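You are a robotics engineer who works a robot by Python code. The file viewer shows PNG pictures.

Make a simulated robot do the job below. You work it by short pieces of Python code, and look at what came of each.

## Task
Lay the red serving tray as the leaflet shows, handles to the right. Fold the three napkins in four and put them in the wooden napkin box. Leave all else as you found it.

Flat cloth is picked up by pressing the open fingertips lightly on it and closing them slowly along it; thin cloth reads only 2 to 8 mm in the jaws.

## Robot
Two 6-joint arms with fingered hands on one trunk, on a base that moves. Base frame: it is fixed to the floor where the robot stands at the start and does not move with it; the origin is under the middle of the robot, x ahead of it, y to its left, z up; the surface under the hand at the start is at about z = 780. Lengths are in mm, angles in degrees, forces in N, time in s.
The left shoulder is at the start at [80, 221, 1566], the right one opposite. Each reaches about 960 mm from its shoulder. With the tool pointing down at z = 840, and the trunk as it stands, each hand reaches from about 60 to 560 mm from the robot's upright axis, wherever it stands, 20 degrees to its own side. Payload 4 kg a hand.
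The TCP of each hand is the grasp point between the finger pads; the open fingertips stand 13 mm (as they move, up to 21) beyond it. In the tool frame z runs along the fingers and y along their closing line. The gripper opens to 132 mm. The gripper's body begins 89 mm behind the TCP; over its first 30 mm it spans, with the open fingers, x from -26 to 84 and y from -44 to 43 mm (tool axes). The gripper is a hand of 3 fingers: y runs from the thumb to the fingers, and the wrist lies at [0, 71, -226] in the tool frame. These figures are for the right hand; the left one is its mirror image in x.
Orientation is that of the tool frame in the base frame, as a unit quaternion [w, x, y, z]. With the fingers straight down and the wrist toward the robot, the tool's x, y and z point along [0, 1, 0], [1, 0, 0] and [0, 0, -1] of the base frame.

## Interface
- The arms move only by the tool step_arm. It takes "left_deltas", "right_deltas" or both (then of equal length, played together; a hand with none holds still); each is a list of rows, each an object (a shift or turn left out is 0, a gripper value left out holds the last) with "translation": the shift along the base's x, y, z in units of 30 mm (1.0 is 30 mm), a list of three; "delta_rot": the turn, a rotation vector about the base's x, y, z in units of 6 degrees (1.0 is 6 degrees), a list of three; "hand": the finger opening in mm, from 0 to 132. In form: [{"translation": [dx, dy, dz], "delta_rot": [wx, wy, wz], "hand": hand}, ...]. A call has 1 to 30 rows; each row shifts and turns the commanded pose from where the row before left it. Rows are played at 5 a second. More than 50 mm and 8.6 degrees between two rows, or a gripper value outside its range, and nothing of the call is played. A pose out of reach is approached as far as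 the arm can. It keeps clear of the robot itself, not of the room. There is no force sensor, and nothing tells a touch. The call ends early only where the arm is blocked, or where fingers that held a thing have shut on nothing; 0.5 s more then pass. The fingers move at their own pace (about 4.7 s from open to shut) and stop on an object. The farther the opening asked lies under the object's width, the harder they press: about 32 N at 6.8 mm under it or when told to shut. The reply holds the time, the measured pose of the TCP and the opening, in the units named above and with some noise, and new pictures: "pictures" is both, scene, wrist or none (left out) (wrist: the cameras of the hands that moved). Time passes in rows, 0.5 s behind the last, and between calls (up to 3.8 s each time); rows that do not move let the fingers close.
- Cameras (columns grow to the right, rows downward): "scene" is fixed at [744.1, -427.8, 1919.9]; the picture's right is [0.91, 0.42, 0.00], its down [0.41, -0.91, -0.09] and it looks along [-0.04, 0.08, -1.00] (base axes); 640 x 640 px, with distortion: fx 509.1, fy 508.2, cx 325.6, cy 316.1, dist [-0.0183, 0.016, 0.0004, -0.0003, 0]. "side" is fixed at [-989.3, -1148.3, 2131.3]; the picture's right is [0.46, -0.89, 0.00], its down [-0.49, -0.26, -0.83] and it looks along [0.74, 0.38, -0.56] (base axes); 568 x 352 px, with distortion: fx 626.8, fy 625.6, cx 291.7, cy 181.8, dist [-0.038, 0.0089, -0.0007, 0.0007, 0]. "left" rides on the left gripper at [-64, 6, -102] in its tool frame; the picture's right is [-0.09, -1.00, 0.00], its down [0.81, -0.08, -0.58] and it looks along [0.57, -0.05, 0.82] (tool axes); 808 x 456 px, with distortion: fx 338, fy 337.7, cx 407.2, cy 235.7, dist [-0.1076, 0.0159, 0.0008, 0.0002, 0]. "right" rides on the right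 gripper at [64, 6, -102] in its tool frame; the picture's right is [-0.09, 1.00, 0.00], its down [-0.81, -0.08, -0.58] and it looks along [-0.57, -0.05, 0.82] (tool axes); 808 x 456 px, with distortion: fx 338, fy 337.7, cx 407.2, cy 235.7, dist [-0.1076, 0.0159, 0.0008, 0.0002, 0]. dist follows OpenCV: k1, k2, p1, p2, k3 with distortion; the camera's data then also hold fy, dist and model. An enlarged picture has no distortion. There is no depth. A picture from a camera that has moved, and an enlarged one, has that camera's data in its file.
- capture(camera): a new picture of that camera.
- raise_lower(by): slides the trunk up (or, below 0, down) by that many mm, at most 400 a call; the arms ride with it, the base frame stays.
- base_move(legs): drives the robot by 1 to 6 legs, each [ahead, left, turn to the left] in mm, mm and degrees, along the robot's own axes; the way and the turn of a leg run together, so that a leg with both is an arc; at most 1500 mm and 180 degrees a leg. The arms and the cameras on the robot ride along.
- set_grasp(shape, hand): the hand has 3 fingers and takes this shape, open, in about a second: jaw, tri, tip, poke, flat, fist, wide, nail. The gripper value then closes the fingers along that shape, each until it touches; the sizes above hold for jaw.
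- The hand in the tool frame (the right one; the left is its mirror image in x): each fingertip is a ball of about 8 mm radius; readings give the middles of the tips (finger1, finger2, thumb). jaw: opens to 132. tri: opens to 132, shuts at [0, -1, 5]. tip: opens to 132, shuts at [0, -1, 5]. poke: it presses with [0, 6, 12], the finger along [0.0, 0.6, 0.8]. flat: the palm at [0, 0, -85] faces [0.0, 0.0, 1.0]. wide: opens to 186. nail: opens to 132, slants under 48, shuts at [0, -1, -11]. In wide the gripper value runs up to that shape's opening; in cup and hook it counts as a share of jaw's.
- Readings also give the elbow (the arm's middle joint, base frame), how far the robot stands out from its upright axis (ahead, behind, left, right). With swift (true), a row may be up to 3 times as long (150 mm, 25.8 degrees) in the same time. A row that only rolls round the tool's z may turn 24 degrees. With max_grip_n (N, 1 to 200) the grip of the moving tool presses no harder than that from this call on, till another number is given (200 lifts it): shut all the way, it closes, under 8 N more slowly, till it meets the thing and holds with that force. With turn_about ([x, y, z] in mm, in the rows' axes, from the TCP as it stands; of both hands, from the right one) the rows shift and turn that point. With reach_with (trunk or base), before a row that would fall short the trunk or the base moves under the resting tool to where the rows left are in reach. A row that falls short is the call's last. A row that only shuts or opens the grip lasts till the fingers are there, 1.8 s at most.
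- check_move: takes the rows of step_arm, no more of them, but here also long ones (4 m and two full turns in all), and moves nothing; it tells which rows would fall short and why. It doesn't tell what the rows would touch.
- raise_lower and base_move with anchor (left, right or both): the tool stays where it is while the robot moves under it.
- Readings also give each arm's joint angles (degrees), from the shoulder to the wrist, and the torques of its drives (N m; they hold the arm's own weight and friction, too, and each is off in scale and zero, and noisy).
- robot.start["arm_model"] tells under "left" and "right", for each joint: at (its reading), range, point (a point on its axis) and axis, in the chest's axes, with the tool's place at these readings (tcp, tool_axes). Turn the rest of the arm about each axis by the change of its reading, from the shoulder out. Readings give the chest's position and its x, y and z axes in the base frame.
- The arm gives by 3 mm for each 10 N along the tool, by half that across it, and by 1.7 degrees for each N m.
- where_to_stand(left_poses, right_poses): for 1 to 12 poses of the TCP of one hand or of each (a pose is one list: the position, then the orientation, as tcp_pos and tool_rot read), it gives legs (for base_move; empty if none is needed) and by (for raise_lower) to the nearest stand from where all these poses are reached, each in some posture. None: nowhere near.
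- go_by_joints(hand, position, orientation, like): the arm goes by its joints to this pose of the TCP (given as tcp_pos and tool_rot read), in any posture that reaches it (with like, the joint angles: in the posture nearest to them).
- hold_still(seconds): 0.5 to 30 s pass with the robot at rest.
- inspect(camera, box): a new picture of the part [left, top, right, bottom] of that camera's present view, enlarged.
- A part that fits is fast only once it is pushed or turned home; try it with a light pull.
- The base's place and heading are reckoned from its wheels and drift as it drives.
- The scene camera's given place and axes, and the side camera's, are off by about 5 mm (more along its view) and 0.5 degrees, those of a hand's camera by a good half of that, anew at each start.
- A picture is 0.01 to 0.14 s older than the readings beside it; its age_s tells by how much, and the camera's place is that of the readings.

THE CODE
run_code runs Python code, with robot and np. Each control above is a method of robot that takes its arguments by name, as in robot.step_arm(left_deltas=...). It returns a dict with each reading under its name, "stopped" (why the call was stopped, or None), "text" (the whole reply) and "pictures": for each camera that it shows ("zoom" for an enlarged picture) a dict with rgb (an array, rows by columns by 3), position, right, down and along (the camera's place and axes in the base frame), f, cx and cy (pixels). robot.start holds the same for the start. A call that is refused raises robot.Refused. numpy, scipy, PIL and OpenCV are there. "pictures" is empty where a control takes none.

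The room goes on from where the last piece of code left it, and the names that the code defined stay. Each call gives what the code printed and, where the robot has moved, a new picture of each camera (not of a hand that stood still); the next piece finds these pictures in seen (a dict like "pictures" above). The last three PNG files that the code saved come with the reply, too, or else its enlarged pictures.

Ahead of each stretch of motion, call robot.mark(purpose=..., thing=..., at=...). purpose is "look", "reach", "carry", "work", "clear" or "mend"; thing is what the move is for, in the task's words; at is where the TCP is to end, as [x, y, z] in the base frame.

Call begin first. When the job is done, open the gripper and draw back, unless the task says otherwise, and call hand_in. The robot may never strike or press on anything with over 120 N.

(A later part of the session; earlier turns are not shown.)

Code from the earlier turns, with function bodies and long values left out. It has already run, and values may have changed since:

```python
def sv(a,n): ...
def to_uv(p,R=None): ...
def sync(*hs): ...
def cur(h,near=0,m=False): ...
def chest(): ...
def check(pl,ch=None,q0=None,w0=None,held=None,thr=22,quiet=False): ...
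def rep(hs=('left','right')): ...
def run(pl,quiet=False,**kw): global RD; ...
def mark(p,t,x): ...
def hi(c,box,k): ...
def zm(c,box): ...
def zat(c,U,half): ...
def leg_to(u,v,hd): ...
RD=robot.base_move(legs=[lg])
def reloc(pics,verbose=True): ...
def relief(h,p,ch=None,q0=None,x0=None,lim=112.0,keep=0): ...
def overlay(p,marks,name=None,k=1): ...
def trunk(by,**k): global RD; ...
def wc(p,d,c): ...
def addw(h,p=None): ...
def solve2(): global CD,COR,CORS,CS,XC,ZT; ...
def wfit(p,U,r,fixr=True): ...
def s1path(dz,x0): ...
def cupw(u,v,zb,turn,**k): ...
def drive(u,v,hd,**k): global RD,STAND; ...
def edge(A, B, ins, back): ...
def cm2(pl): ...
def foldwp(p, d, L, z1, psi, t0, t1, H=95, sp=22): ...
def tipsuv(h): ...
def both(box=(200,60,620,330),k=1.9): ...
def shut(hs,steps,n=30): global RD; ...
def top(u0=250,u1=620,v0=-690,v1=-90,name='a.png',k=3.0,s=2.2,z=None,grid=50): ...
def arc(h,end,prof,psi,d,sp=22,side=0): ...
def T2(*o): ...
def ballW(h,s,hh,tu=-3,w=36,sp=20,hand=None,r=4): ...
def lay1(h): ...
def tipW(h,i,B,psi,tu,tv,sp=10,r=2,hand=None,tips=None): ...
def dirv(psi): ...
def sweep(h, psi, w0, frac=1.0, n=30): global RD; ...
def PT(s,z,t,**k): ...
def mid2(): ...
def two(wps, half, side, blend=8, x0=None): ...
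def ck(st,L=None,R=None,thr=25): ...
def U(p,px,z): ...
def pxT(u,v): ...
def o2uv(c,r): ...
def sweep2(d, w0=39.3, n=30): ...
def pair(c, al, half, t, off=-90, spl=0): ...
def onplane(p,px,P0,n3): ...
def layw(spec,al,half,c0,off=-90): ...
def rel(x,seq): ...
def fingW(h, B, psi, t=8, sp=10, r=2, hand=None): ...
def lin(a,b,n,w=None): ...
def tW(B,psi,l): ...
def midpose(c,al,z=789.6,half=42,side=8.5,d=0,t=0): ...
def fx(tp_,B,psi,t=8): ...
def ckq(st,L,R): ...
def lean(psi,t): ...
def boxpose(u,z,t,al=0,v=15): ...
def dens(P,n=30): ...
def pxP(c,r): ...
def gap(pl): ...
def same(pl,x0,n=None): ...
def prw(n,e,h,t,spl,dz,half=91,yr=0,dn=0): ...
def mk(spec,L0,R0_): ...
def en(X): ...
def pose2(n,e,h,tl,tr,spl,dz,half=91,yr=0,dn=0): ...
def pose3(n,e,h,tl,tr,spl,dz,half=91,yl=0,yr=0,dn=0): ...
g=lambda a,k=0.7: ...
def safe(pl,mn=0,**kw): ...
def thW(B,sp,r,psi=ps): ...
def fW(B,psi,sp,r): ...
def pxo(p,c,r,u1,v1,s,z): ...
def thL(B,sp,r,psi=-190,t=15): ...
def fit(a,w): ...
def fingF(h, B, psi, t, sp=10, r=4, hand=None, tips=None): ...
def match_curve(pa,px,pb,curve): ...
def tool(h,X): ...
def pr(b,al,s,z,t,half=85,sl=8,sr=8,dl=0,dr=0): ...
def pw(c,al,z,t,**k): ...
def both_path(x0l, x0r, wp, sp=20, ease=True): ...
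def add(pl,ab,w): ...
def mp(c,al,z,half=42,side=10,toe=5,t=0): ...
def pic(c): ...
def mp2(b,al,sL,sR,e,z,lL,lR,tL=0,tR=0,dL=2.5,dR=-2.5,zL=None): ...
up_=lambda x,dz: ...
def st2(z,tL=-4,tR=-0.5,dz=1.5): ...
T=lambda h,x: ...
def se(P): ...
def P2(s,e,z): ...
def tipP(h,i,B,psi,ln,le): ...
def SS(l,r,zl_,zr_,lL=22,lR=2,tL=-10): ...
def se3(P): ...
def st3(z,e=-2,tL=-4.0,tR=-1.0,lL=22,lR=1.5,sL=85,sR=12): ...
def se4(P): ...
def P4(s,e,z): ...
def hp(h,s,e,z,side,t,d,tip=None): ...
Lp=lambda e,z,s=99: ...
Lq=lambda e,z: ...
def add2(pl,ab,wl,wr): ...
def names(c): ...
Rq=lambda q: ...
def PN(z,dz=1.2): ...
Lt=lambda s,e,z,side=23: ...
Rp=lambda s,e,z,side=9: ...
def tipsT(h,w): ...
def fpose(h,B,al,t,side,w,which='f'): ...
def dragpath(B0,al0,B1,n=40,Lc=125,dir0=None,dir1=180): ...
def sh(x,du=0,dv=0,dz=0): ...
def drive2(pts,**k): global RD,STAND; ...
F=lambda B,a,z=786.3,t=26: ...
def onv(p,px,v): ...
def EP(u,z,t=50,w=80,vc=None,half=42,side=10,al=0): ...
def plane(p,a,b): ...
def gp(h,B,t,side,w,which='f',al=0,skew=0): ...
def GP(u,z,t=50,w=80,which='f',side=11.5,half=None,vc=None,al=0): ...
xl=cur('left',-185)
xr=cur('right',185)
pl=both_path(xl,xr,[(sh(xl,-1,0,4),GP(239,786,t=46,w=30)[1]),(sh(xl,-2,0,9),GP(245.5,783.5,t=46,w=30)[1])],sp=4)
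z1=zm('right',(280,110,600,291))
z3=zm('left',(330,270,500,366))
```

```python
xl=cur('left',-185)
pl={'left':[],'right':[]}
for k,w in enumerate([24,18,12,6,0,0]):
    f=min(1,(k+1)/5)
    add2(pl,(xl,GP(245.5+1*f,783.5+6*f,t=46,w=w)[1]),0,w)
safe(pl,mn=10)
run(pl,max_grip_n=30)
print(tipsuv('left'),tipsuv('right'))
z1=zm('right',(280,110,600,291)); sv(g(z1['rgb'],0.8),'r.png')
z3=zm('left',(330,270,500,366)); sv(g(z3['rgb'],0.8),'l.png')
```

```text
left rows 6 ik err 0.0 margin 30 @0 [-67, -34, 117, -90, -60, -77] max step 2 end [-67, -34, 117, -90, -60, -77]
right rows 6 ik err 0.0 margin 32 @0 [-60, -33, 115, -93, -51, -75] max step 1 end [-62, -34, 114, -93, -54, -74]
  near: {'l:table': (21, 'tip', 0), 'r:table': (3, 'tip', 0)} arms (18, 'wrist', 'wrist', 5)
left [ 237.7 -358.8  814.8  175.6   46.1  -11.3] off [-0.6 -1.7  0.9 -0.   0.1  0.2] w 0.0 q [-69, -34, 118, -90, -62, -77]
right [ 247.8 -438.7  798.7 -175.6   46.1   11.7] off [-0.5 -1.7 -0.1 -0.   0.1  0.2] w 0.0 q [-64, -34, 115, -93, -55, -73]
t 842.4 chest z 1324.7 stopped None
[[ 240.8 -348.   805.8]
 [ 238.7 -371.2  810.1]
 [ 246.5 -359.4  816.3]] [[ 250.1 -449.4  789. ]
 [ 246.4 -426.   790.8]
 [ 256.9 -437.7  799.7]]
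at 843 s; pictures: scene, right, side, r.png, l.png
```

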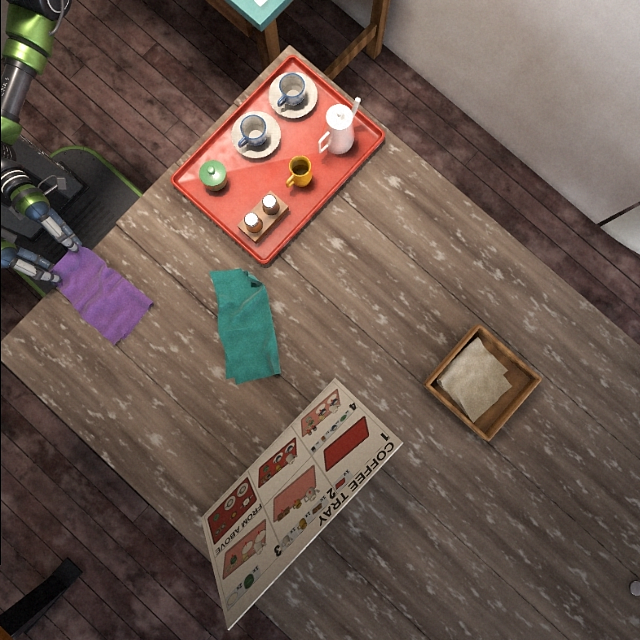

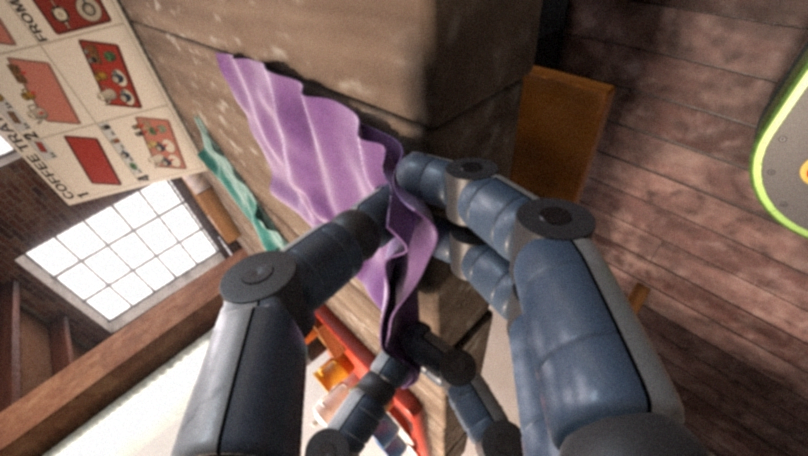

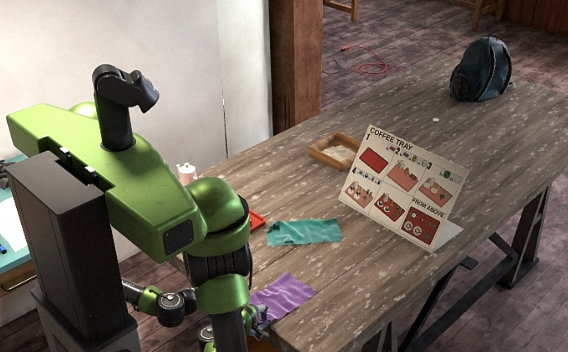

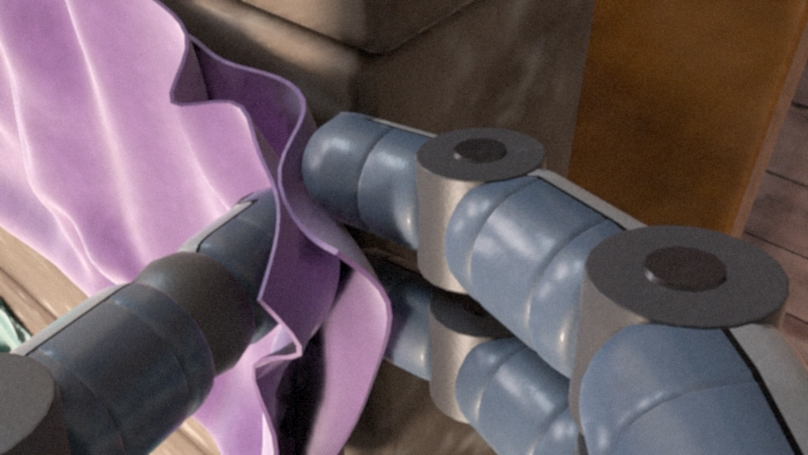

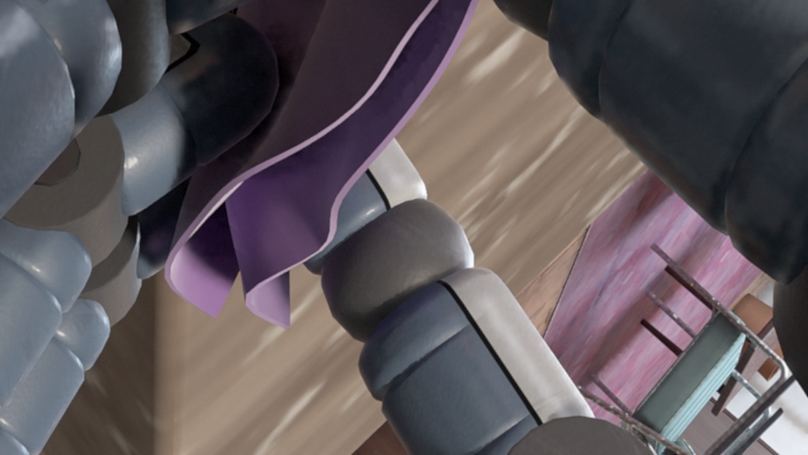

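```python
def HP(u,z,t,vc,half=40.5,side=11.0,al=0):
    out=[]
    e=np.array(dirv(al+90))[:2]; c=np.array([u,vc])
    for h,s in (('left',1),('right',-1)):
        x=gp(h,(0,0,0),t,side,0,'f',al); x[:3]=[*(c+s*half*e),z]; out.append(x)
    return tuple(out)
xl=cur('left',-185); xr=cur('right',185)
pl=both_path(xl,xr,[HP(246,828,46,-397),HP(275,875,45,-397),HP(345,940,43,-397),HP(440,1000,42,-397)],sp=22)
safe(pl,mn=10); cm2(pl)
```

```text
left rows 16 ik err 0.0 margin 13 @10 [-36, -19, 134, -46, -43, -132] max step 7 end [-28, -5, 131, -29, -47, -149]
right rows 16 ik err 0.0 margin 13 @10 [-35, -19, 134, -43, -41, -134] max step 8 end [-27, -5, 130, -26, -46, -151]
  near: {'r:table': (10, 'tip', 0)} arms (14, 'wrist', 'wrist', 1)
every row is in reach
left fingertips at the last pose, as now bent (base frame): [[328.0, -458.0, 992.0], [319.0, -480.0, 996.0], [330.0, -471.0, 1002.0]]
right fingertips at the last pose, as now bent (base frame): [[299.0, -557.0, 991.0], [303.0, -533.0, 994.0], [307.0, -547.0, 999.0]]
at 843 s; pictures: scene, side
```

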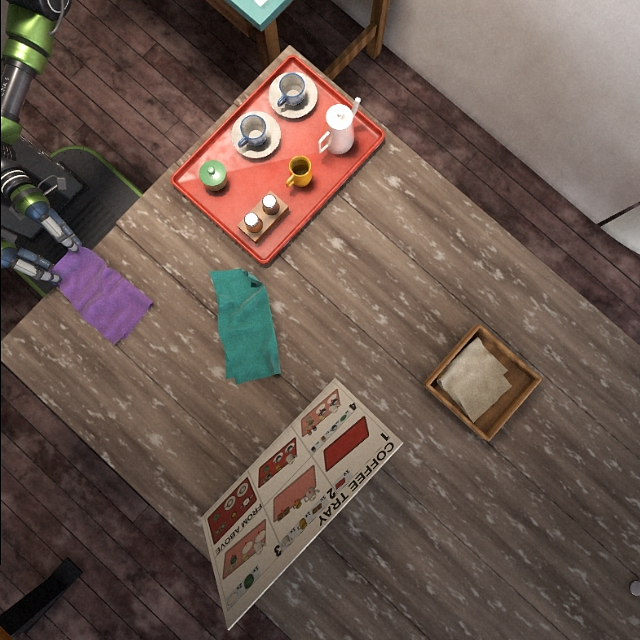

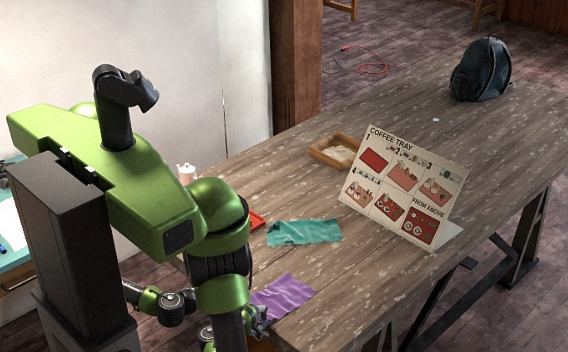

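```python
mark('carry','purple napkin',(440,-437,1150))
run(pl,max_grip_n=30)
trunk(150)
z2=zm('side',(200,150,400,340))
```

```text
left [ 440.1 -358.6 1000.5  175.7   42.3  -11. ] off [ 0.1 -2.1  0.5 -0.4  0.3 -0. ] w 0.0 q [-28, -6, 131, -29, -47, -149]
right [ 440.4 -439.3  999.7 -176.2   42.4   11.2] off [ 0.4 -1.8 -0.3 -0.1  0.4  0.2] w 0.0 q [-28, -6, 131, -27, -46, -150]
t 846.8 chest z 1324.7 stopped None
left [ 439.4 -358.1 1149.4  175.8   42.1  -11. ] off [0. 0. 0. 0. 0. 0.] w 0.0 q [-28, -6, 131, -29, -46, -149]
right [ 440.1 -438.9 1149.3 -176.1   42.2   11.2] off [0. 0. 0. 0. 0. 0.] w 0.0 q [-28, -6, 131, -27, -46, -150]
t 849.2 chest z 1475.0 stopped None
at 849 s; pictures: scene, right, left, side, 1689_zoom.png
```

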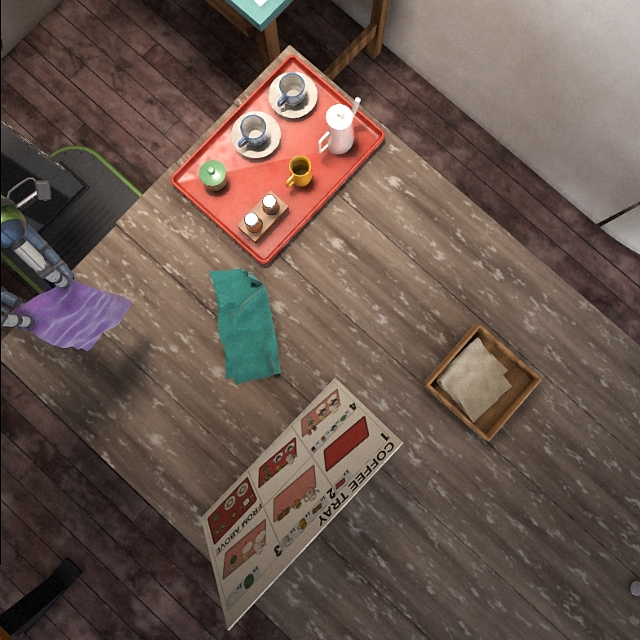

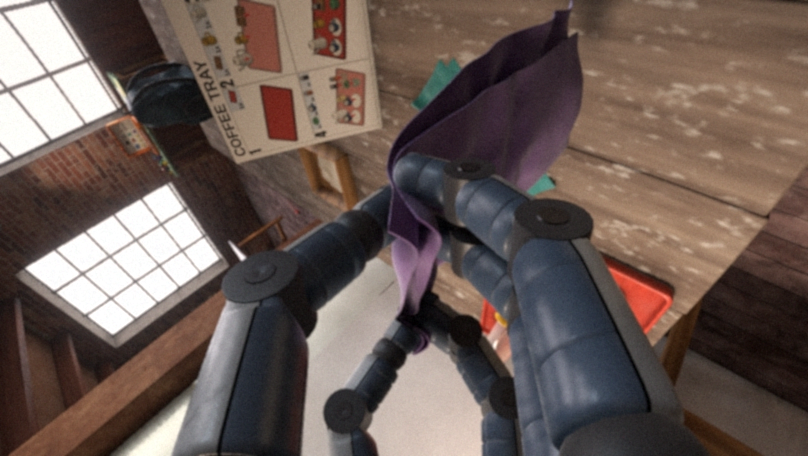

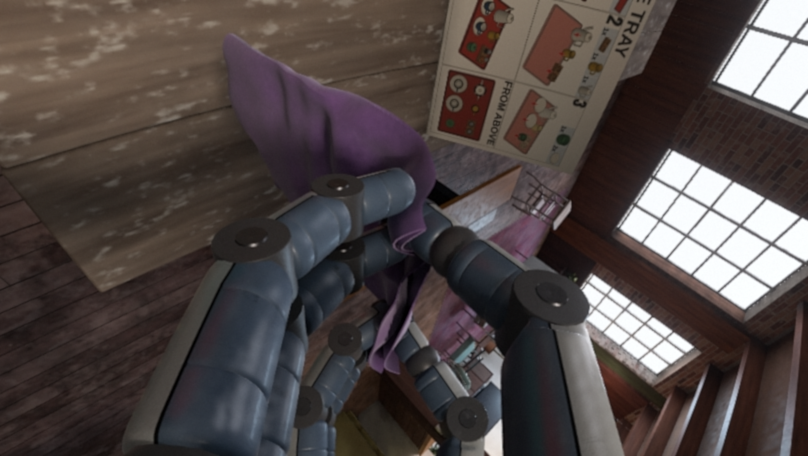

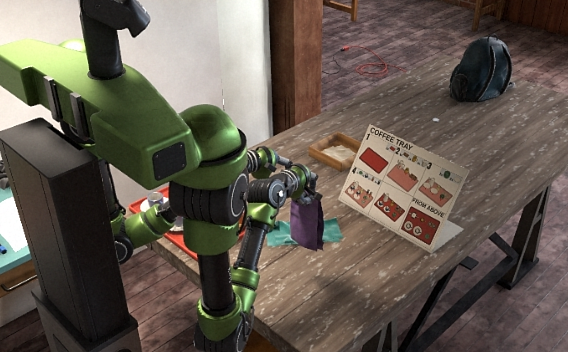

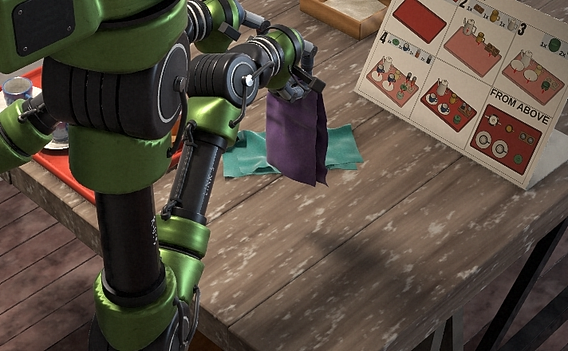

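```python
mark('carry','purple napkin',(769,-30,1150))
drive2([(-30,-109),(222,10)])
print(RD['stopped'])
addw('left');addw('right');solve2();sync();rep();print(chest())
pb=top(980,1240,-110,150,name='t.png',k=3.5,z=800)
```

```text
[[78.01324171097801, 286.7164976391978, 0.0], [251.3720129556119, 120.32384113478179, 0.6024867912800573]]
left [ 764.2   49.4 1152.3  176.9   42.6  -10.1] off [0. 0. 0. 0. 0. 0.] w 0.0 q [-28, -6, 132, -30, -47, -149]
right [ 766.3  -31.2 1151.1 -175.2   42.1   12. ] off [0. 0. 0. 0. 0. 0.] w 0.0 q [-28, -6, 131, -27, -46, -150]
t 853.0 chest z 1474.8 stopped None
[211.0, -57.4, -15.8] [ 217.7    3.6 1474.8]
None
left matches 70
right matches 35
[(77, [-0.2, 0.0], np.float64(0.4)), (70, [0.3, -0.1], np.float64(0.4)), (90, [-1.5, 0.2], np.float64(0.8)), (28, [-0.1, -0.7], np.float64(0.4)), (46, [1.4, 0.4], np.float64(0.9)), (11, [1.6, -0.1], np.float64(0.8)), (34, [0.1, -0.0], np.float64(0.1)), (186, [-0.9, 0.2], np.float64(0.5)), (96, [-0.6, 0.1], np.float64(0.4)), (37, [0.3, 0.0], np.float64(0.4)), (138, [-0.4, -0.0], np.float64(0.4)), (82, [0.4, 0.0], np.float64(0.3)), (88, [-0.7, 0.4], np.float64(0.7)), (136, [0.6, -0.4], np.float64(0.5)), (14, [-0.3, 0.0], np.float64(0.3)), (20, [0.3, -0.1], np.float64(0.4)), (9, [0.1, -0.2], np.float64(0.3)), (12, [1.3, 0.4], np.float64(1.4)), (24, [0.0, -0.0], np.float64(0.6)), (43, [-0.2, -0.1], np.float64(0.5)), (70, [-0.0, 0.1], np.float64(0.4)), (35, [-0.0, -0.1], np.float64(0.3))]
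scene [-5.87, -6.04, -4.67, 0.41, 0.4, -0.02]
side [-0.46, 1.15, 9.23, -0.01, 0.27, 0.03]
left [1.64, -1.48, -1.21, 0.23, 0.1, -0.17]
right [0.55, 2.45, -1.67, -0.2, -0.14, 0.05]
z 782.0 cor [[0.95, -1.17, 0.21], [-0.9, -0.83, -0.0], [1.85, 5.23, -0.39], [2.48, 5.77, -0.56], [-2.13, 1.12, -0.22], [-6.1, -1.82, -0.09], [-0.07, 1.01, -0.8], [3.03, 5.97, -1.1]]
left [ 766.    51.  1152.3  176.6   42.6  -10.4] off [0. 0. 0. 0. 0. 0.] w 0.0 q [-28, -6, 132, -30, -47, -149]
right [ 767.7  -29.6 1151.1 -175.5   42.2   11.7] off [0. 0. 0. 0. 0. 0.] w 0.0 q [-28, -6, 131, -27, -46, -150]
t 853.0 chest z 1474.8 stopped None
(array([ 219.3,    8.1, 1474.8]), array([[ 1., -0., -0.],
       [ 0.,  1., -0.],
       [ 0.,  0.,  1.]]))
at 856 s; pictures: scene, right, left, side, t.png
```

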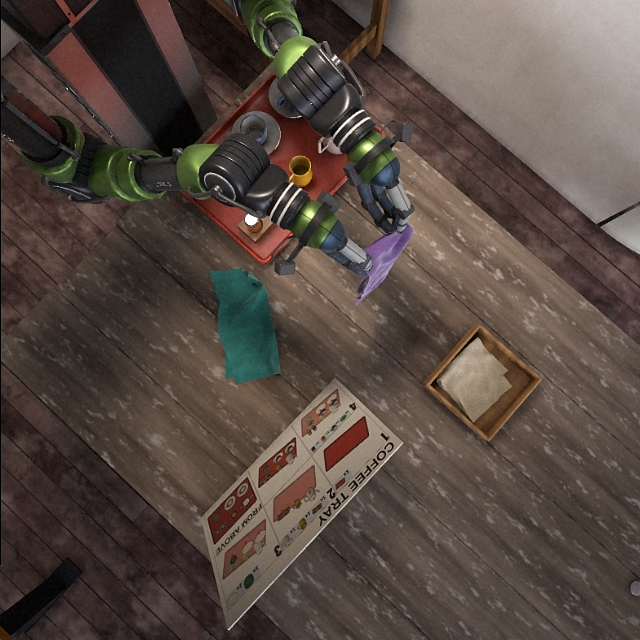

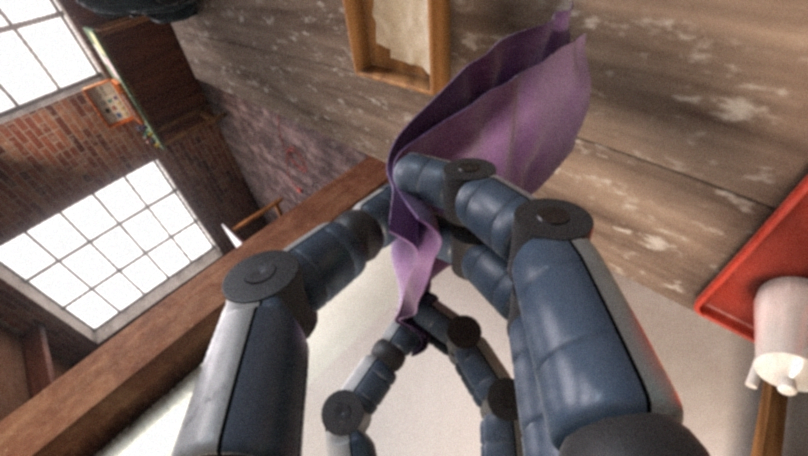

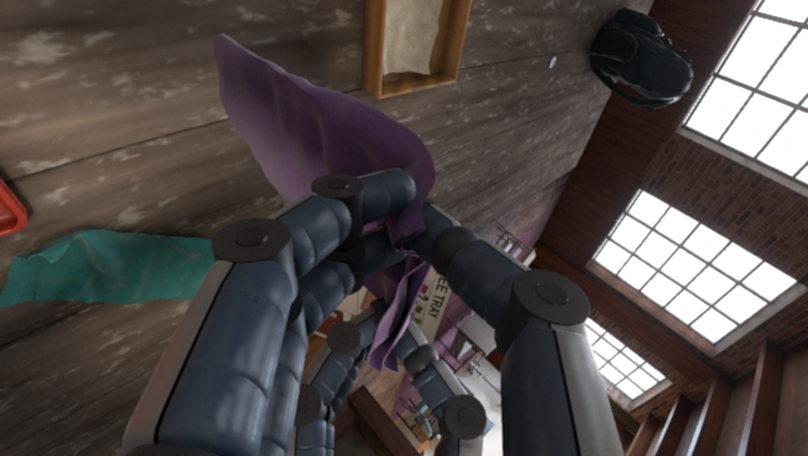

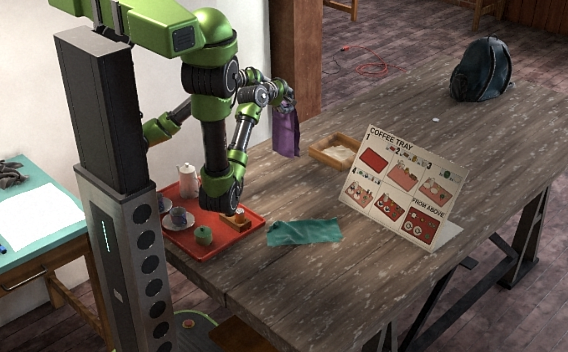

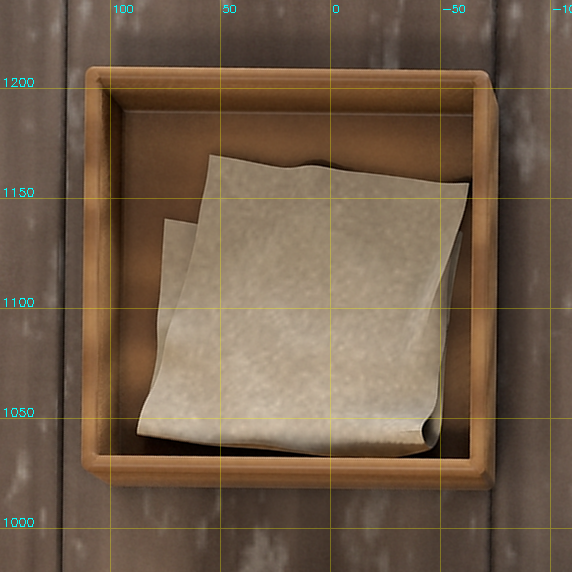

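```python
z2=zm('side',(255,90,345,168)); sv(g(z2['rgb'],0.7),'s.png')
z1=zm('right',(380,0,680,200)); sv(g(z1['rgb'],0.7),'r.png')
z4=zm('scene',(340,210,440,310)); sv(g(z4['rgb'],0.8),'c.png')
qL=robot.capture(camera='left')['pictures']['left']
```

```text
at 856 s; pictures: s.png, r.png, c.png
```

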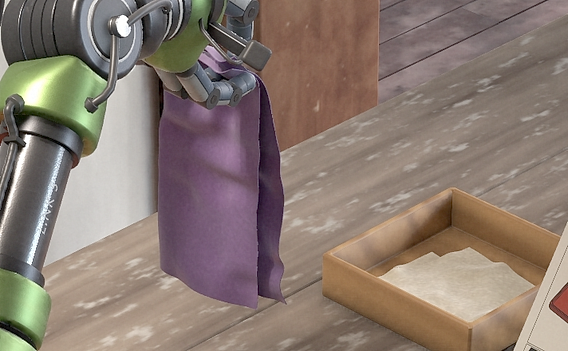

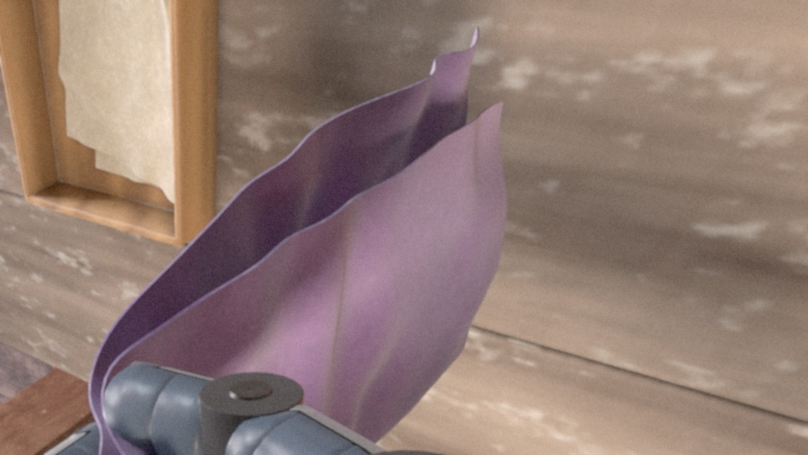

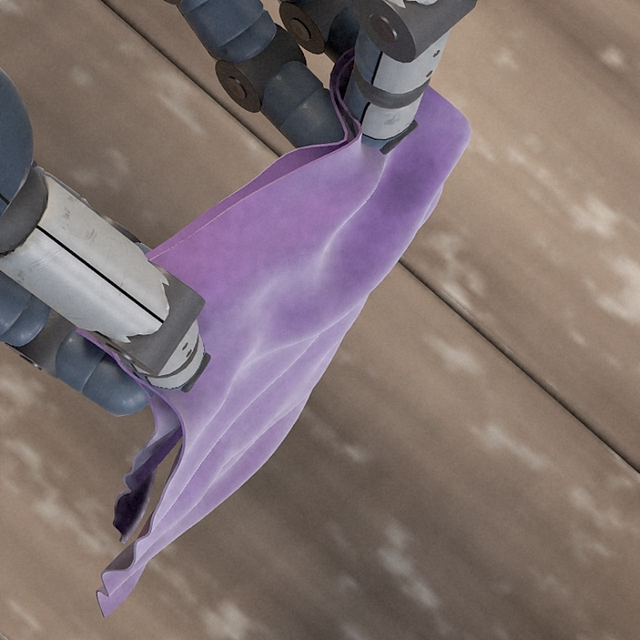

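```python
print('C',T2((z2,(257,308)),(z1,(502,102)),(z4,(122,541))))
print('B',T2((z2,(286,303)),(z1,(477,27)),(z4,(104,617))))
print('Ff',T2((z2,(162,270)),(qL,(221,34))),T2((z2,(162,270)),(z1,(461,355))))
print(cur('left',-185),cur('right',185))
```

```text
C (array([788.6, -36.7, 932. ]), [1.0, 1.1, 0.4])
B (array([799.9, -59.1, 941.1]), [0.5, 1.0, 0.6])
Ff (array([784.8,  69.3, 924.7]), [1.1, 1.1]) (array([774.7,  58.3, 934.4]), [0.6, 0.6])
[ 766.    51.  1152.3 -183.4   42.6  -10.4] [ 767.7  -29.6 1151.1  184.5   42.2   11.7]
at 856 s; pictures: none, as the robot has not moved
```

```python
c0=chest()[0]
for cz in (1260,1222,1190,1160):
    st=(c0[0]-3,c0[1],0,cz)
    print(cz)
    for (u,z,t) in [(1042,1060,42),(1160,910,38),(1075,835,22),(1075,835,15),(1075,835,9)]:
        print('  ',u,z,t,ckq(st,*HP(u,z,t,20)))
```

```text
1260
   1042 1060 42 L[-14, 39, 89, -8, -45, -166] m5 R[-15, 40, 87, -11, -45, -164] m8 {} arms (16, 'wrist', 'wrist', 0)
   1160 910 38 right unreach
   1075 835 22 L[-11, 47, 46, -4, -30, -164] m7 R[-13, 48, 44, -7, -29, -161] m11 {'l:bN': (7, 'fing', 0), 'l:bL': (13, 'fing', 0), 'r:bN': (7, 'fing', 0)} arms (21, 'wrist', 'wrist', 0)
   1075 835 15 L[-11, 53, 36, -2, -34, -165] m6 R[-13, 55, 33, -4, -32, -162] m9 {'l:bN': (10, 'fing', 0), 'r:bN': (10, 'fing', 0)} arms (22, 'wrist', 'wrist', 0)
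   1075 835 9 left unreach
1222
   1042 1060 42 L[-14, 43, 90, -8, -50, -167] m5 R[-15, 43, 88, -10, -49, -165] m7 {} arms (16, 'wrist', 'wrist', 0)
   1160 910 38 L[-11, 59, 34, -12, -14, -159] m12 R[-13, 61, 30, -21, -13, -150] m13 {} arms (17, 'wrist', 'wrist', 0)
   1075 835 22 L[-11, 47, 52, -3, -37, -165] m6 R[-13, 48, 50, -6, -36, -162] m10 {'l:bN': (7, 'fing', 0), 'l:bL': (13, 'fing', 0), 'r:bN': (7, 'fing', 0)} arms (21, 'wrist', 'wrist', 0)
   1075 835 15 L[-11, 53, 44, -1, -41, -166] m6 R[-13, 54, 41, -3, -40, -163] m8 {'l:bN': (10, 'fing', 0), 'r:bN': (10, 'fing', 0)} arms (22, 'wrist', 'wrist', 0)
   1075 835 9 L[-11, 60, 32, 0, -42, -166] m5 R[-12, 62, 28, -2, -40, -164] m8 {'l:bN': (12, 'fing', 0), 'r:bN': (12, 'fing', 0)} arms (23, 'wrist', 'wrist', 0)
1190
   1042 1060 42 L[-14, 46, 90, -7, -53, -168] m4 R[-15, 46, 89, -10, -53, -166] m6 {} arms (16, 'wrist', 'wrist', 0)
   1160 910 38 L[-11, 59, 39, -9, -19, -163] m9 R[-13, 60, 36, -15, -18, -157] m15 {} arms (17, 'wrist', 'wrist', 0)
   1075 835 22 L[-11, 48, 57, -3, -41, -166] m6 R[-13, 49, 55, -5, -40, -163] m9 {'l:bN': (7, 'fing', 0), 'l:bL': (13, 'fing', 0), 'r:bN': (7, 'fing', 0)} arms (21, 'wrist', 'wrist', 0)
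   1075 835 15 L[-11, 53, 48, -1, -46, -166] m6 R[-13, 54, 46, -3, -45, -164] m8 {'l:bN': (10, 'fing', 0), 'r:bN': (10, 'fing', 0)} arms (22, 'wrist', 'wrist', 0)
   1075 835 9 L[-11, 60, 38, 0, -48, -166] m5 R[-12, 61, 35, -1, -46, -164] m8 {'l:bN': (12, 'fing', 0), 'r:bN': (12, 'fing', 0)} arms (23, 'wrist', 'wrist', 0)
1160
   1042 1060 42 L[-14, 49, 90, -7, -56, -168] m3 R[-15, 49, 89, -9, -56, -166] m5 {} arms (16, 'wrist', 'wrist', 0)
   1160 910 38 L[-11, 59, 43, -7, -24, -165] m7 R[-13, 61, 40, -12, -23, -160] m12 {} arms (17, 'wrist', 'wrist', 0)
   1075 835 22 L[-11, 49, 60, -3, -45, -166] m6 R[-13, 50, 58, -5, -45, -163] m8 {'l:bN': (7, 'fing', 0), 'l:bL': (13, 'fing', 0), 'r:bN': (7, 'fing', 0)} arms (21, 'wrist', 'wrist', 0)
   1075 835 15 L[-11, 54, 51, -1, -50, -166] m5 R[-13, 55, 49, -3, -49, -164] m8 {'l:bN': (10, 'fing', 0), 'r:bN': (10, 'fing', 0)} arms (22, 'wrist', 'wrist', 0)
   1075 835 9 L[-11, 60, 42, 0, -52, -166] m5 R[-12, 62, 39, -1, -51, -164] m7 {'l:bN': (12, 'fing', 0), 'r:bN': (12, 'fing', 0)} arms (23, 'wrist', 'wrist', 0)
at 856 s; pictures: none, as the robot has not moved
```

```python
xl=cur('left',-185); xr=cur('right',185)
pl=both_path(xl,xr,[HP(910,1125,42,16),HP(1040,1078,42,20)],sp=22)
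safe(pl,mn=10); cm2(pl)
mark('carry','purple napkin',(1040,-20,1078))
run(pl,max_grip_n=30)
trunk(-265,anchor='both')
print(RD['stopped'])
z2=zm('side',(290,85,400,185)); sv(g(z2['rgb'],0.7),'s.png')
```

```text
left rows 15 ik err 0.0 margin 15 @9 [-16, 17, 95, -16, -31, -157] max step 6 end [-14, 29, 72, -18, -19, -155]
right rows 15 ik err 0.0 margin 17 @0 [-27, -4, 130, -26, -45, -151] max step 6 end [-16, 30, 70, -24, -19, -148]
  near: {} arms (16, 'wrist', 'wrist', 14)
every row is in reach
left fingertips at the last pose, as now bent (base frame): [[1021.0, -223.0, 1069.0], [1013.0, -245.0, 1072.0], [1023.0, -236.0, 1079.0]]
right fingertips at the last pose, as now bent (base frame): [[993.0, -322.0, 1068.0], [996.0, -298.0, 1071.0], [1001.0, -312.0, 1076.0]]
left [1043.2   61.2 1076.3  176.1   42.   -10.9] off [ 3.2  0.7 -1.7 -0.   0.   0.1] w 0.0 q [-14, 28, 74, -18, -20, -155]
right [1042.2  -19.7 1076.8 -175.9   41.9   11.4] off [ 2.2  0.8 -1.2  0.2 -0.1  0.4] w 0.0 q [-16, 29, 73, -23, -20, -150]
t 859.7 chest z 1474.7 stopped None
left [1042.6   60.8 1077.3  176.1   42.   -10.9] off [0. 0. 0. 0. 0. 0.] w 0.0 q [-14, 44, 92, -7, -54, -168]
right [1042.1  -19.8 1077.5 -175.9   41.9   11.4] off [0. 0. 0. 0. 0. 0.] w 0.0 q [-16, 45, 91, -10, -54, -166]
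t 864.1 chest z 1212.4 stopped None
None
at 864 s; pictures: scene, right, left, side, s.png
```

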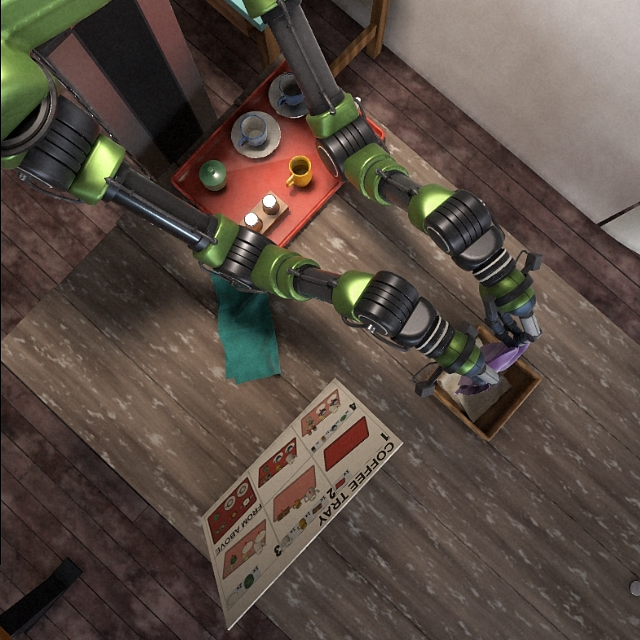

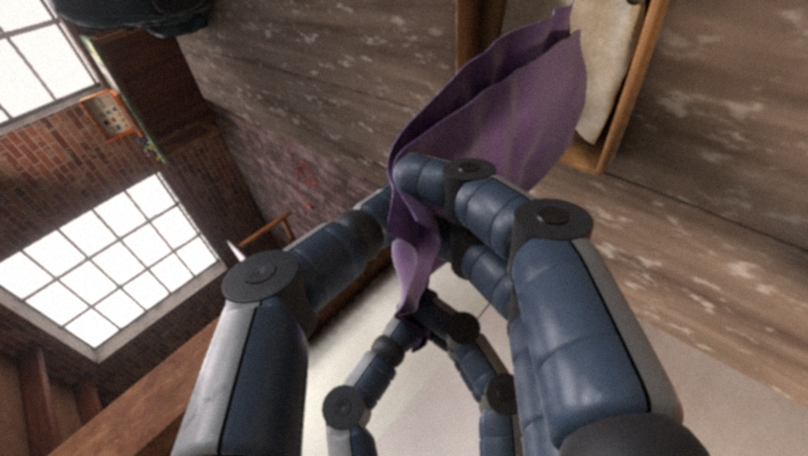

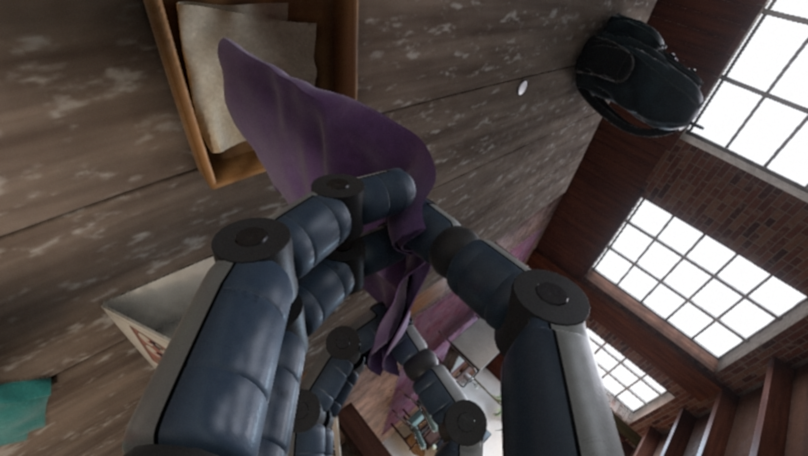

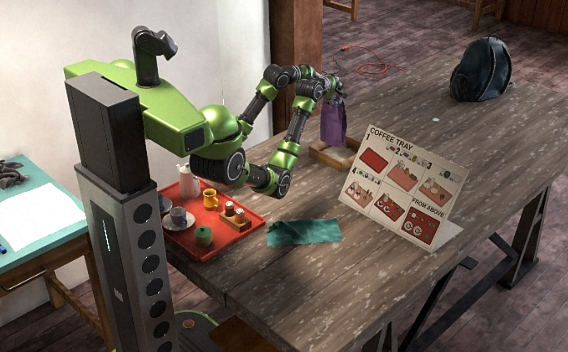

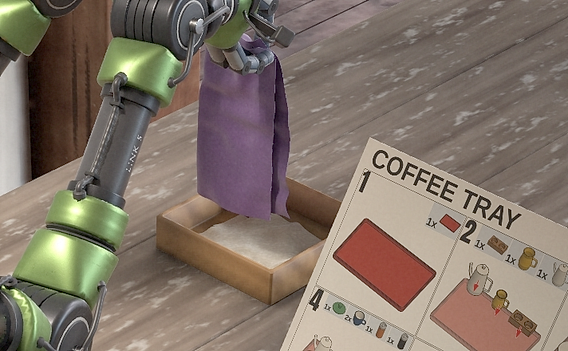

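```python
qL=robot.capture(camera='left')['pictures']['left']; qR=robot.capture(camera='right')['pictures']['right']; ps=robot.capture(camera='scene')['pictures']['scene']
print('C',T2((z2,(271,219)),(qR,(580,30))),'B',T2((z2,(291,219)),(qR,(572,5))),'Ff',T2((z2,(198,195)),(qL,(222,39))))
print('beige near-left',T2((qL,(180,4)),(qR,(590,144))))
for px in [(180,4),(216,153),(317,24),(288,4)]: print([U(qL,px,z) for z in (795,810)])
print([to_uv(np.array(RD[h+'_elbow']),np.eye(3))[0] for h in ('left','right')])
lay=[HP(1038,1040,42,20),HP(1044,1022,42,20),HP(1075,990,41,20),HP(1120,948,40,20),HP(1160,912,38,20)]
xl=cur('left',-185); xr=cur('right',185)
pl=both_path(xl,xr,lay,sp=13)
safe(pl,mn=10); cm2(pl)
```

```text
C (array([1067.7,  -22.3,  855.3]), [5.8, 5.8]) B (array([1078.3,  -40. ,  857.5]), [8.0, 8.0]) Ff (array([1059. ,   77.2,  848.3]), [3.1, 3.1])
beige near-left (array([1043. ,   98.1,  802.8]), [0.7, 0.7])
[array([1043.8,   96.9,  795. ]), array([1040.8,   99.3,  810. ])]
[array([1040.4,  -41.4,  795. ]), array([1037.5,  -32.9,  810. ])]
[array([1168.5,   68.9,  795. ]), array([1160. ,   72.6,  810. ])]
[array([1138.3,   89.3,  795. ]), array([1131.2,   92.1,  810. ])]
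[array([581.9, 161.6, 972. ]), array([ 582.2, -131.5,  974. ])]
left rows 19 ik err 0.0 margin 5 @0 [-14, 44, 92, -8, -53, -167] max step 6 end [-11, 57, 40, -10, -18, -162]
right rows 19 ik err 0.0 margin 6 @0 [-15, 45, 91, -9, -53, -166] max step 6 end [-13, 58, 38, -15, -17, -156]
  near: {'l:pot': (5, 'elbow', 5), 'l:potk': (10, 'elbow', 5), 'l:poth': (12, 'elbow', 5)} arms (16, 'wrist', 'wrist', 7)
every row is in reach
left fingertips at the last pose, as now bent (base frame): [[1133.0, -255.0, 903.0], [1125.0, -278.0, 907.0], [1136.0, -268.0, 913.0]]
right fingertips at the last pose, as now bent (base frame): [[1106.0, -355.0, 903.0], [1109.0, -331.0, 905.0], [1114.0, -345.0, 910.0]]
at 864 s; pictures: scene, side
```

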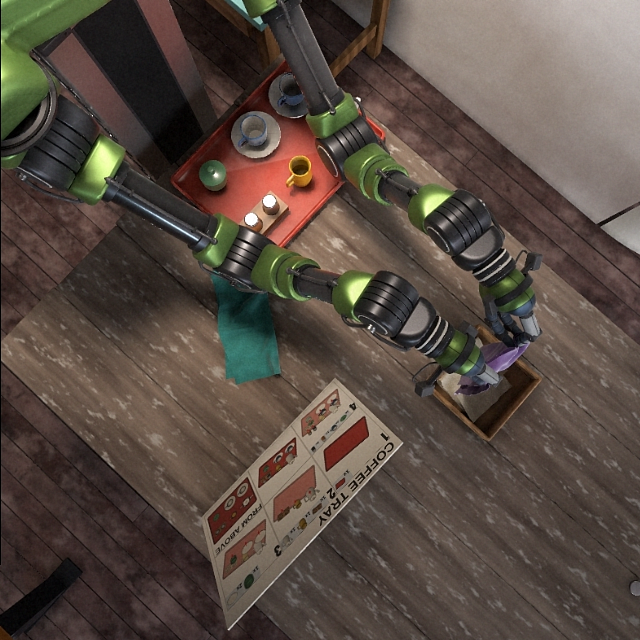

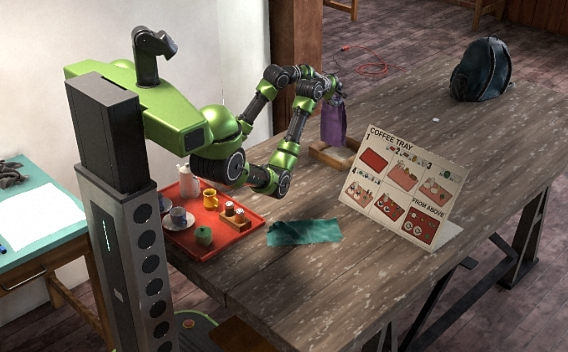

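```python
addw('left');addw('right');solve2();sync();rep();print(chest()[0])
qL=robot.capture(camera='left')['pictures']['left']; qR=robot.capture(camera='right')['pictures']['right']; z2=zm('side',(290,85,400,185))
print('C',T2((z2,(271,219)),(qR,(580,30))),'B',T2((z2,(291,219)),(qR,(572,5))),'Ff',T2((z2,(198,195)),(qL,(222,39))))
print('beige near-left',T2((qL,(180,4)),(qR,(590,144))))
print('rim corners L cam',U(qL,(212,186),826),'R cam',U(qR,(601,172),826))
print('rim corners scene',[U(ps,px,826) for px in [(425.5,384),(487,440),(543,376)]])
for t in (42,34,28):
    lay=[HP(1040,1040,t,20),HP(1046,1022,t,20),HP(1075,990,t+2,20),HP(1120,948,36,20),HP(1160,912,38,20)]
    check(both_path(cur('left',-185),cur('right',185),lay,sp=13),thr=45)
```

```text
left matches 69
right matches 66
[(77, [-0.2, 0.0], np.float64(0.4)), (70, [0.3, -0.1], np.float64(0.4)), (90, [-1.3, 0.1], np.float64(0.7)), (28, [0.0, -0.7], np.float64(0.5)), (46, [1.3, 0.5], np.float64(1.0)), (11, [1.8, -0.1], np.float64(0.8)), (34, [0.0, -0.0], np.float64(0.1)), (186, [-1.0, 0.1], np.float64(0.5)), (96, [-0.8, 0.1], np.float64(0.4)), (37, [0.3, -0.0], np.float64(0.4)), (138, [-0.4, -0.1], np.float64(0.4)), (82, [0.4, 0.1], np.float64(0.4)), (88, [-0.5, 0.4], np.float64(0.6)), (136, [0.5, -0.4], np.float64(0.5)), (14, [-0.3, 0.1], np.float64(0.3)), (20, [0.3, -0.1], np.float64(0.5)), (9, [0.1, -0.1], np.float64(0.2)), (12, [1.3, 0.3], np.float64(1.4)), (24, [0.0, -0.1], np.float64(0.6)), (43, [-0.2, -0.1], np.float64(0.5)), (70, [0.2, 0.1], np.float64(0.3)), (35, [-0.1, -0.1], np.float64(0.3)), (69, [-1.3, 0.2], np.float64(0.9)), (66, [0.3, -0.1], np.float64(0.2))]
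scene [-5.33, -5.14, -4.55, 0.46, 0.37, -0.01]
side [-0.12, 0.78, 9.16, -0.02, 0.26, 0.06]
left [1.7, -1.46, -1.2, 0.25, 0.1, -0.19]
right [0.43, 2.28, -1.43, -0.2, -0.14, 0.05]
z 781.7 cor [[0.72, -1.29, 0.22], [-1.07, -0.87, 0.0], [1.59, 5.57, -0.41], [2.22, 6.09, -0.58], [-2.55, 1.11, -0.21], [-6.31, -1.58, -0.09], [-0.42, 1.18, -0.81], [2.63, 6.56, -1.13]]
left [1042.    60.7 1077.3  176.1   42.   -11. ] off [0. 0. 0. 0. 0. 0.] w 0.0 q [-14, 44, 92, -7, -54, -168]
right [1041.6  -19.9 1077.5 -175.9   41.9   11.3] off [0. 0. 0. 0. 0. 0.] w 0.0 q [-16, 45, 91, -10, -54, -166]
t 864.1 chest z 1212.4 stopped None
[ 225.     9.7 1212.4]
C (array([1067.8,  -22.2,  854.9]), [5.8, 5.8]) B (array([1078.5,  -39.8,  857. ]), [8.0, 8.0]) Ff (array([1059. ,   77.2,  848.1]), [3.0, 3.0])
beige near-left (array([1043. ,   98.1,  802.8]), [0.7, 0.7])
rim corners L cam [1021.6  -57.2  826. ] R cam [1020.8  109.8  826. ]
rim corners scene [array([1025.5,  -83.3,  826. ]), array([1199.8,  -86.3,  826. ]), array([1203.2,   96.8,  826. ])]
left rows 19 ik err 0.0 margin 5 @0 [-14, 44, 91, -8, -53, -167] max step 5 end [-11, 57, 40, -10, -18, -161]
right rows 19 ik err 0.0 margin 6 @0 [-15, 45, 90, -9, -53, -166] max step 5 end [-13, 58, 37, -16, -17, -156]
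  near: {'l:jug': (42, 'elbow', 6), 'l:pot': (5, 'elbow', 6), 'l:potk': (10, 'elbow', 6), 'l:potb': (41, 'elbow', 6), 'l:poth': (12, 'elbow', 6)} arms (15, 'wrist', 'wrist', 6)
left rows 19 ik err 0.0 margin 5 @0 [-14, 45, 91, -7, -55, -167] max step 5 end [-11, 57, 40, -10, -18, -161]
right rows 19 ik err 0.0 margin 6 @0 [-15, 46, 90, -9, -54, -166] max step 5 end [-13, 58, 37, -16, -17, -156]
  near: {'l:pot': (32, 'elbow', 6), 'l:potk': (35, 'elbow', 6), 'l:poth': (42, 'elbow', 6)} arms (17, 'wrist', 'wrist', 0)
left rows 19 ik err 0.0 margin 5 @0 [-14, 46, 90, -7, -56, -167] max step 5 end [-11, 57, 40, -10, -18, -161]
right rows 19 ik err 0.0 margin 6 @0 [-15, 46, 89, -9, -56, -166] max step 5 end [-13, 58, 37, -16, -17, -156]
  near: {'l:pot': (41, 'elbow', 0), 'l:potk': (43, 'elbow', 0)} arms (17, 'wrist', 'wrist', 0)
at 864 s; pictures: 1725_zoom.png, 1726_zoom.png, 1729_zoom.png
```

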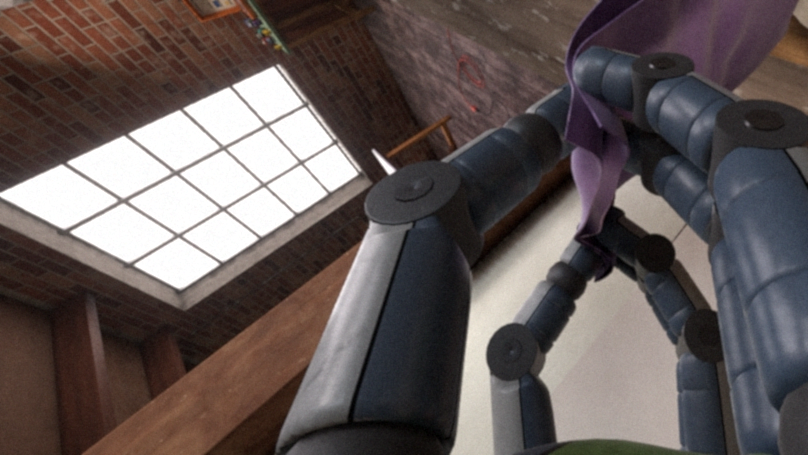

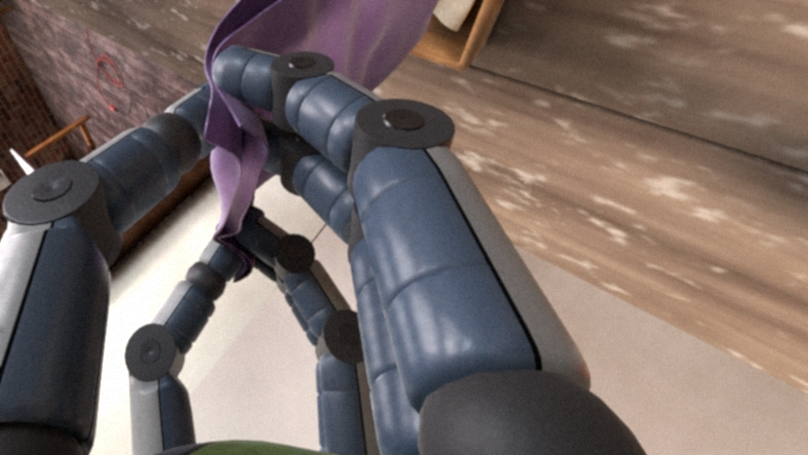

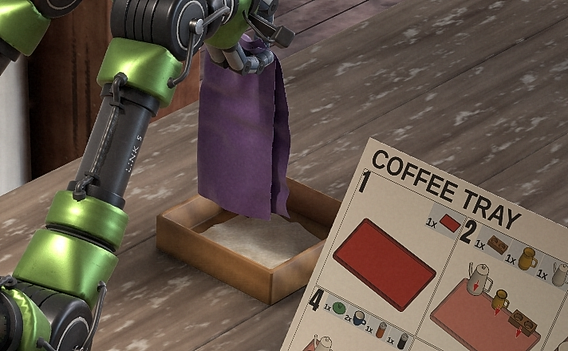

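```python
def ov(p,name,pts,gm=0.7):
    import cv2
    im=np.ascontiguousarray(g(p['rgb'],gm)).astype(np.uint8).copy()
    C=to_uv(np.array(p['position']),np.eye(3))[0]
    from scipy.optimize import least_squares
    for Q in pts:
        r=least_squares(lambda x:U(p,x,Q[2])[:2]-np.array(Q[:2]),[im.shape[1]/2,im.shape[0]/2])
        if np.abs(r.fun).max()<0.5: cv2.drawMarker(im,(int(round(r.x[0])),int(round(r.x[1]))),(0,255,0),cv2.MARKER_CROSS,12,1)
    sv(im,name)
rim=[(u,v,826) for u in (1028,1194) for v in (-68,98)]
zr=zm('right',(440,0,760,180)); ov(zr,'r.png',rim)
zl=zm('left',(100,0,460,203)); ov(zl,'l.png',rim)
zc=zm('scene',(415,315,555,455)); ov(zc,'c.png',rim)
```

```text
at 864 s; pictures: r.png, l.png, c.png
```

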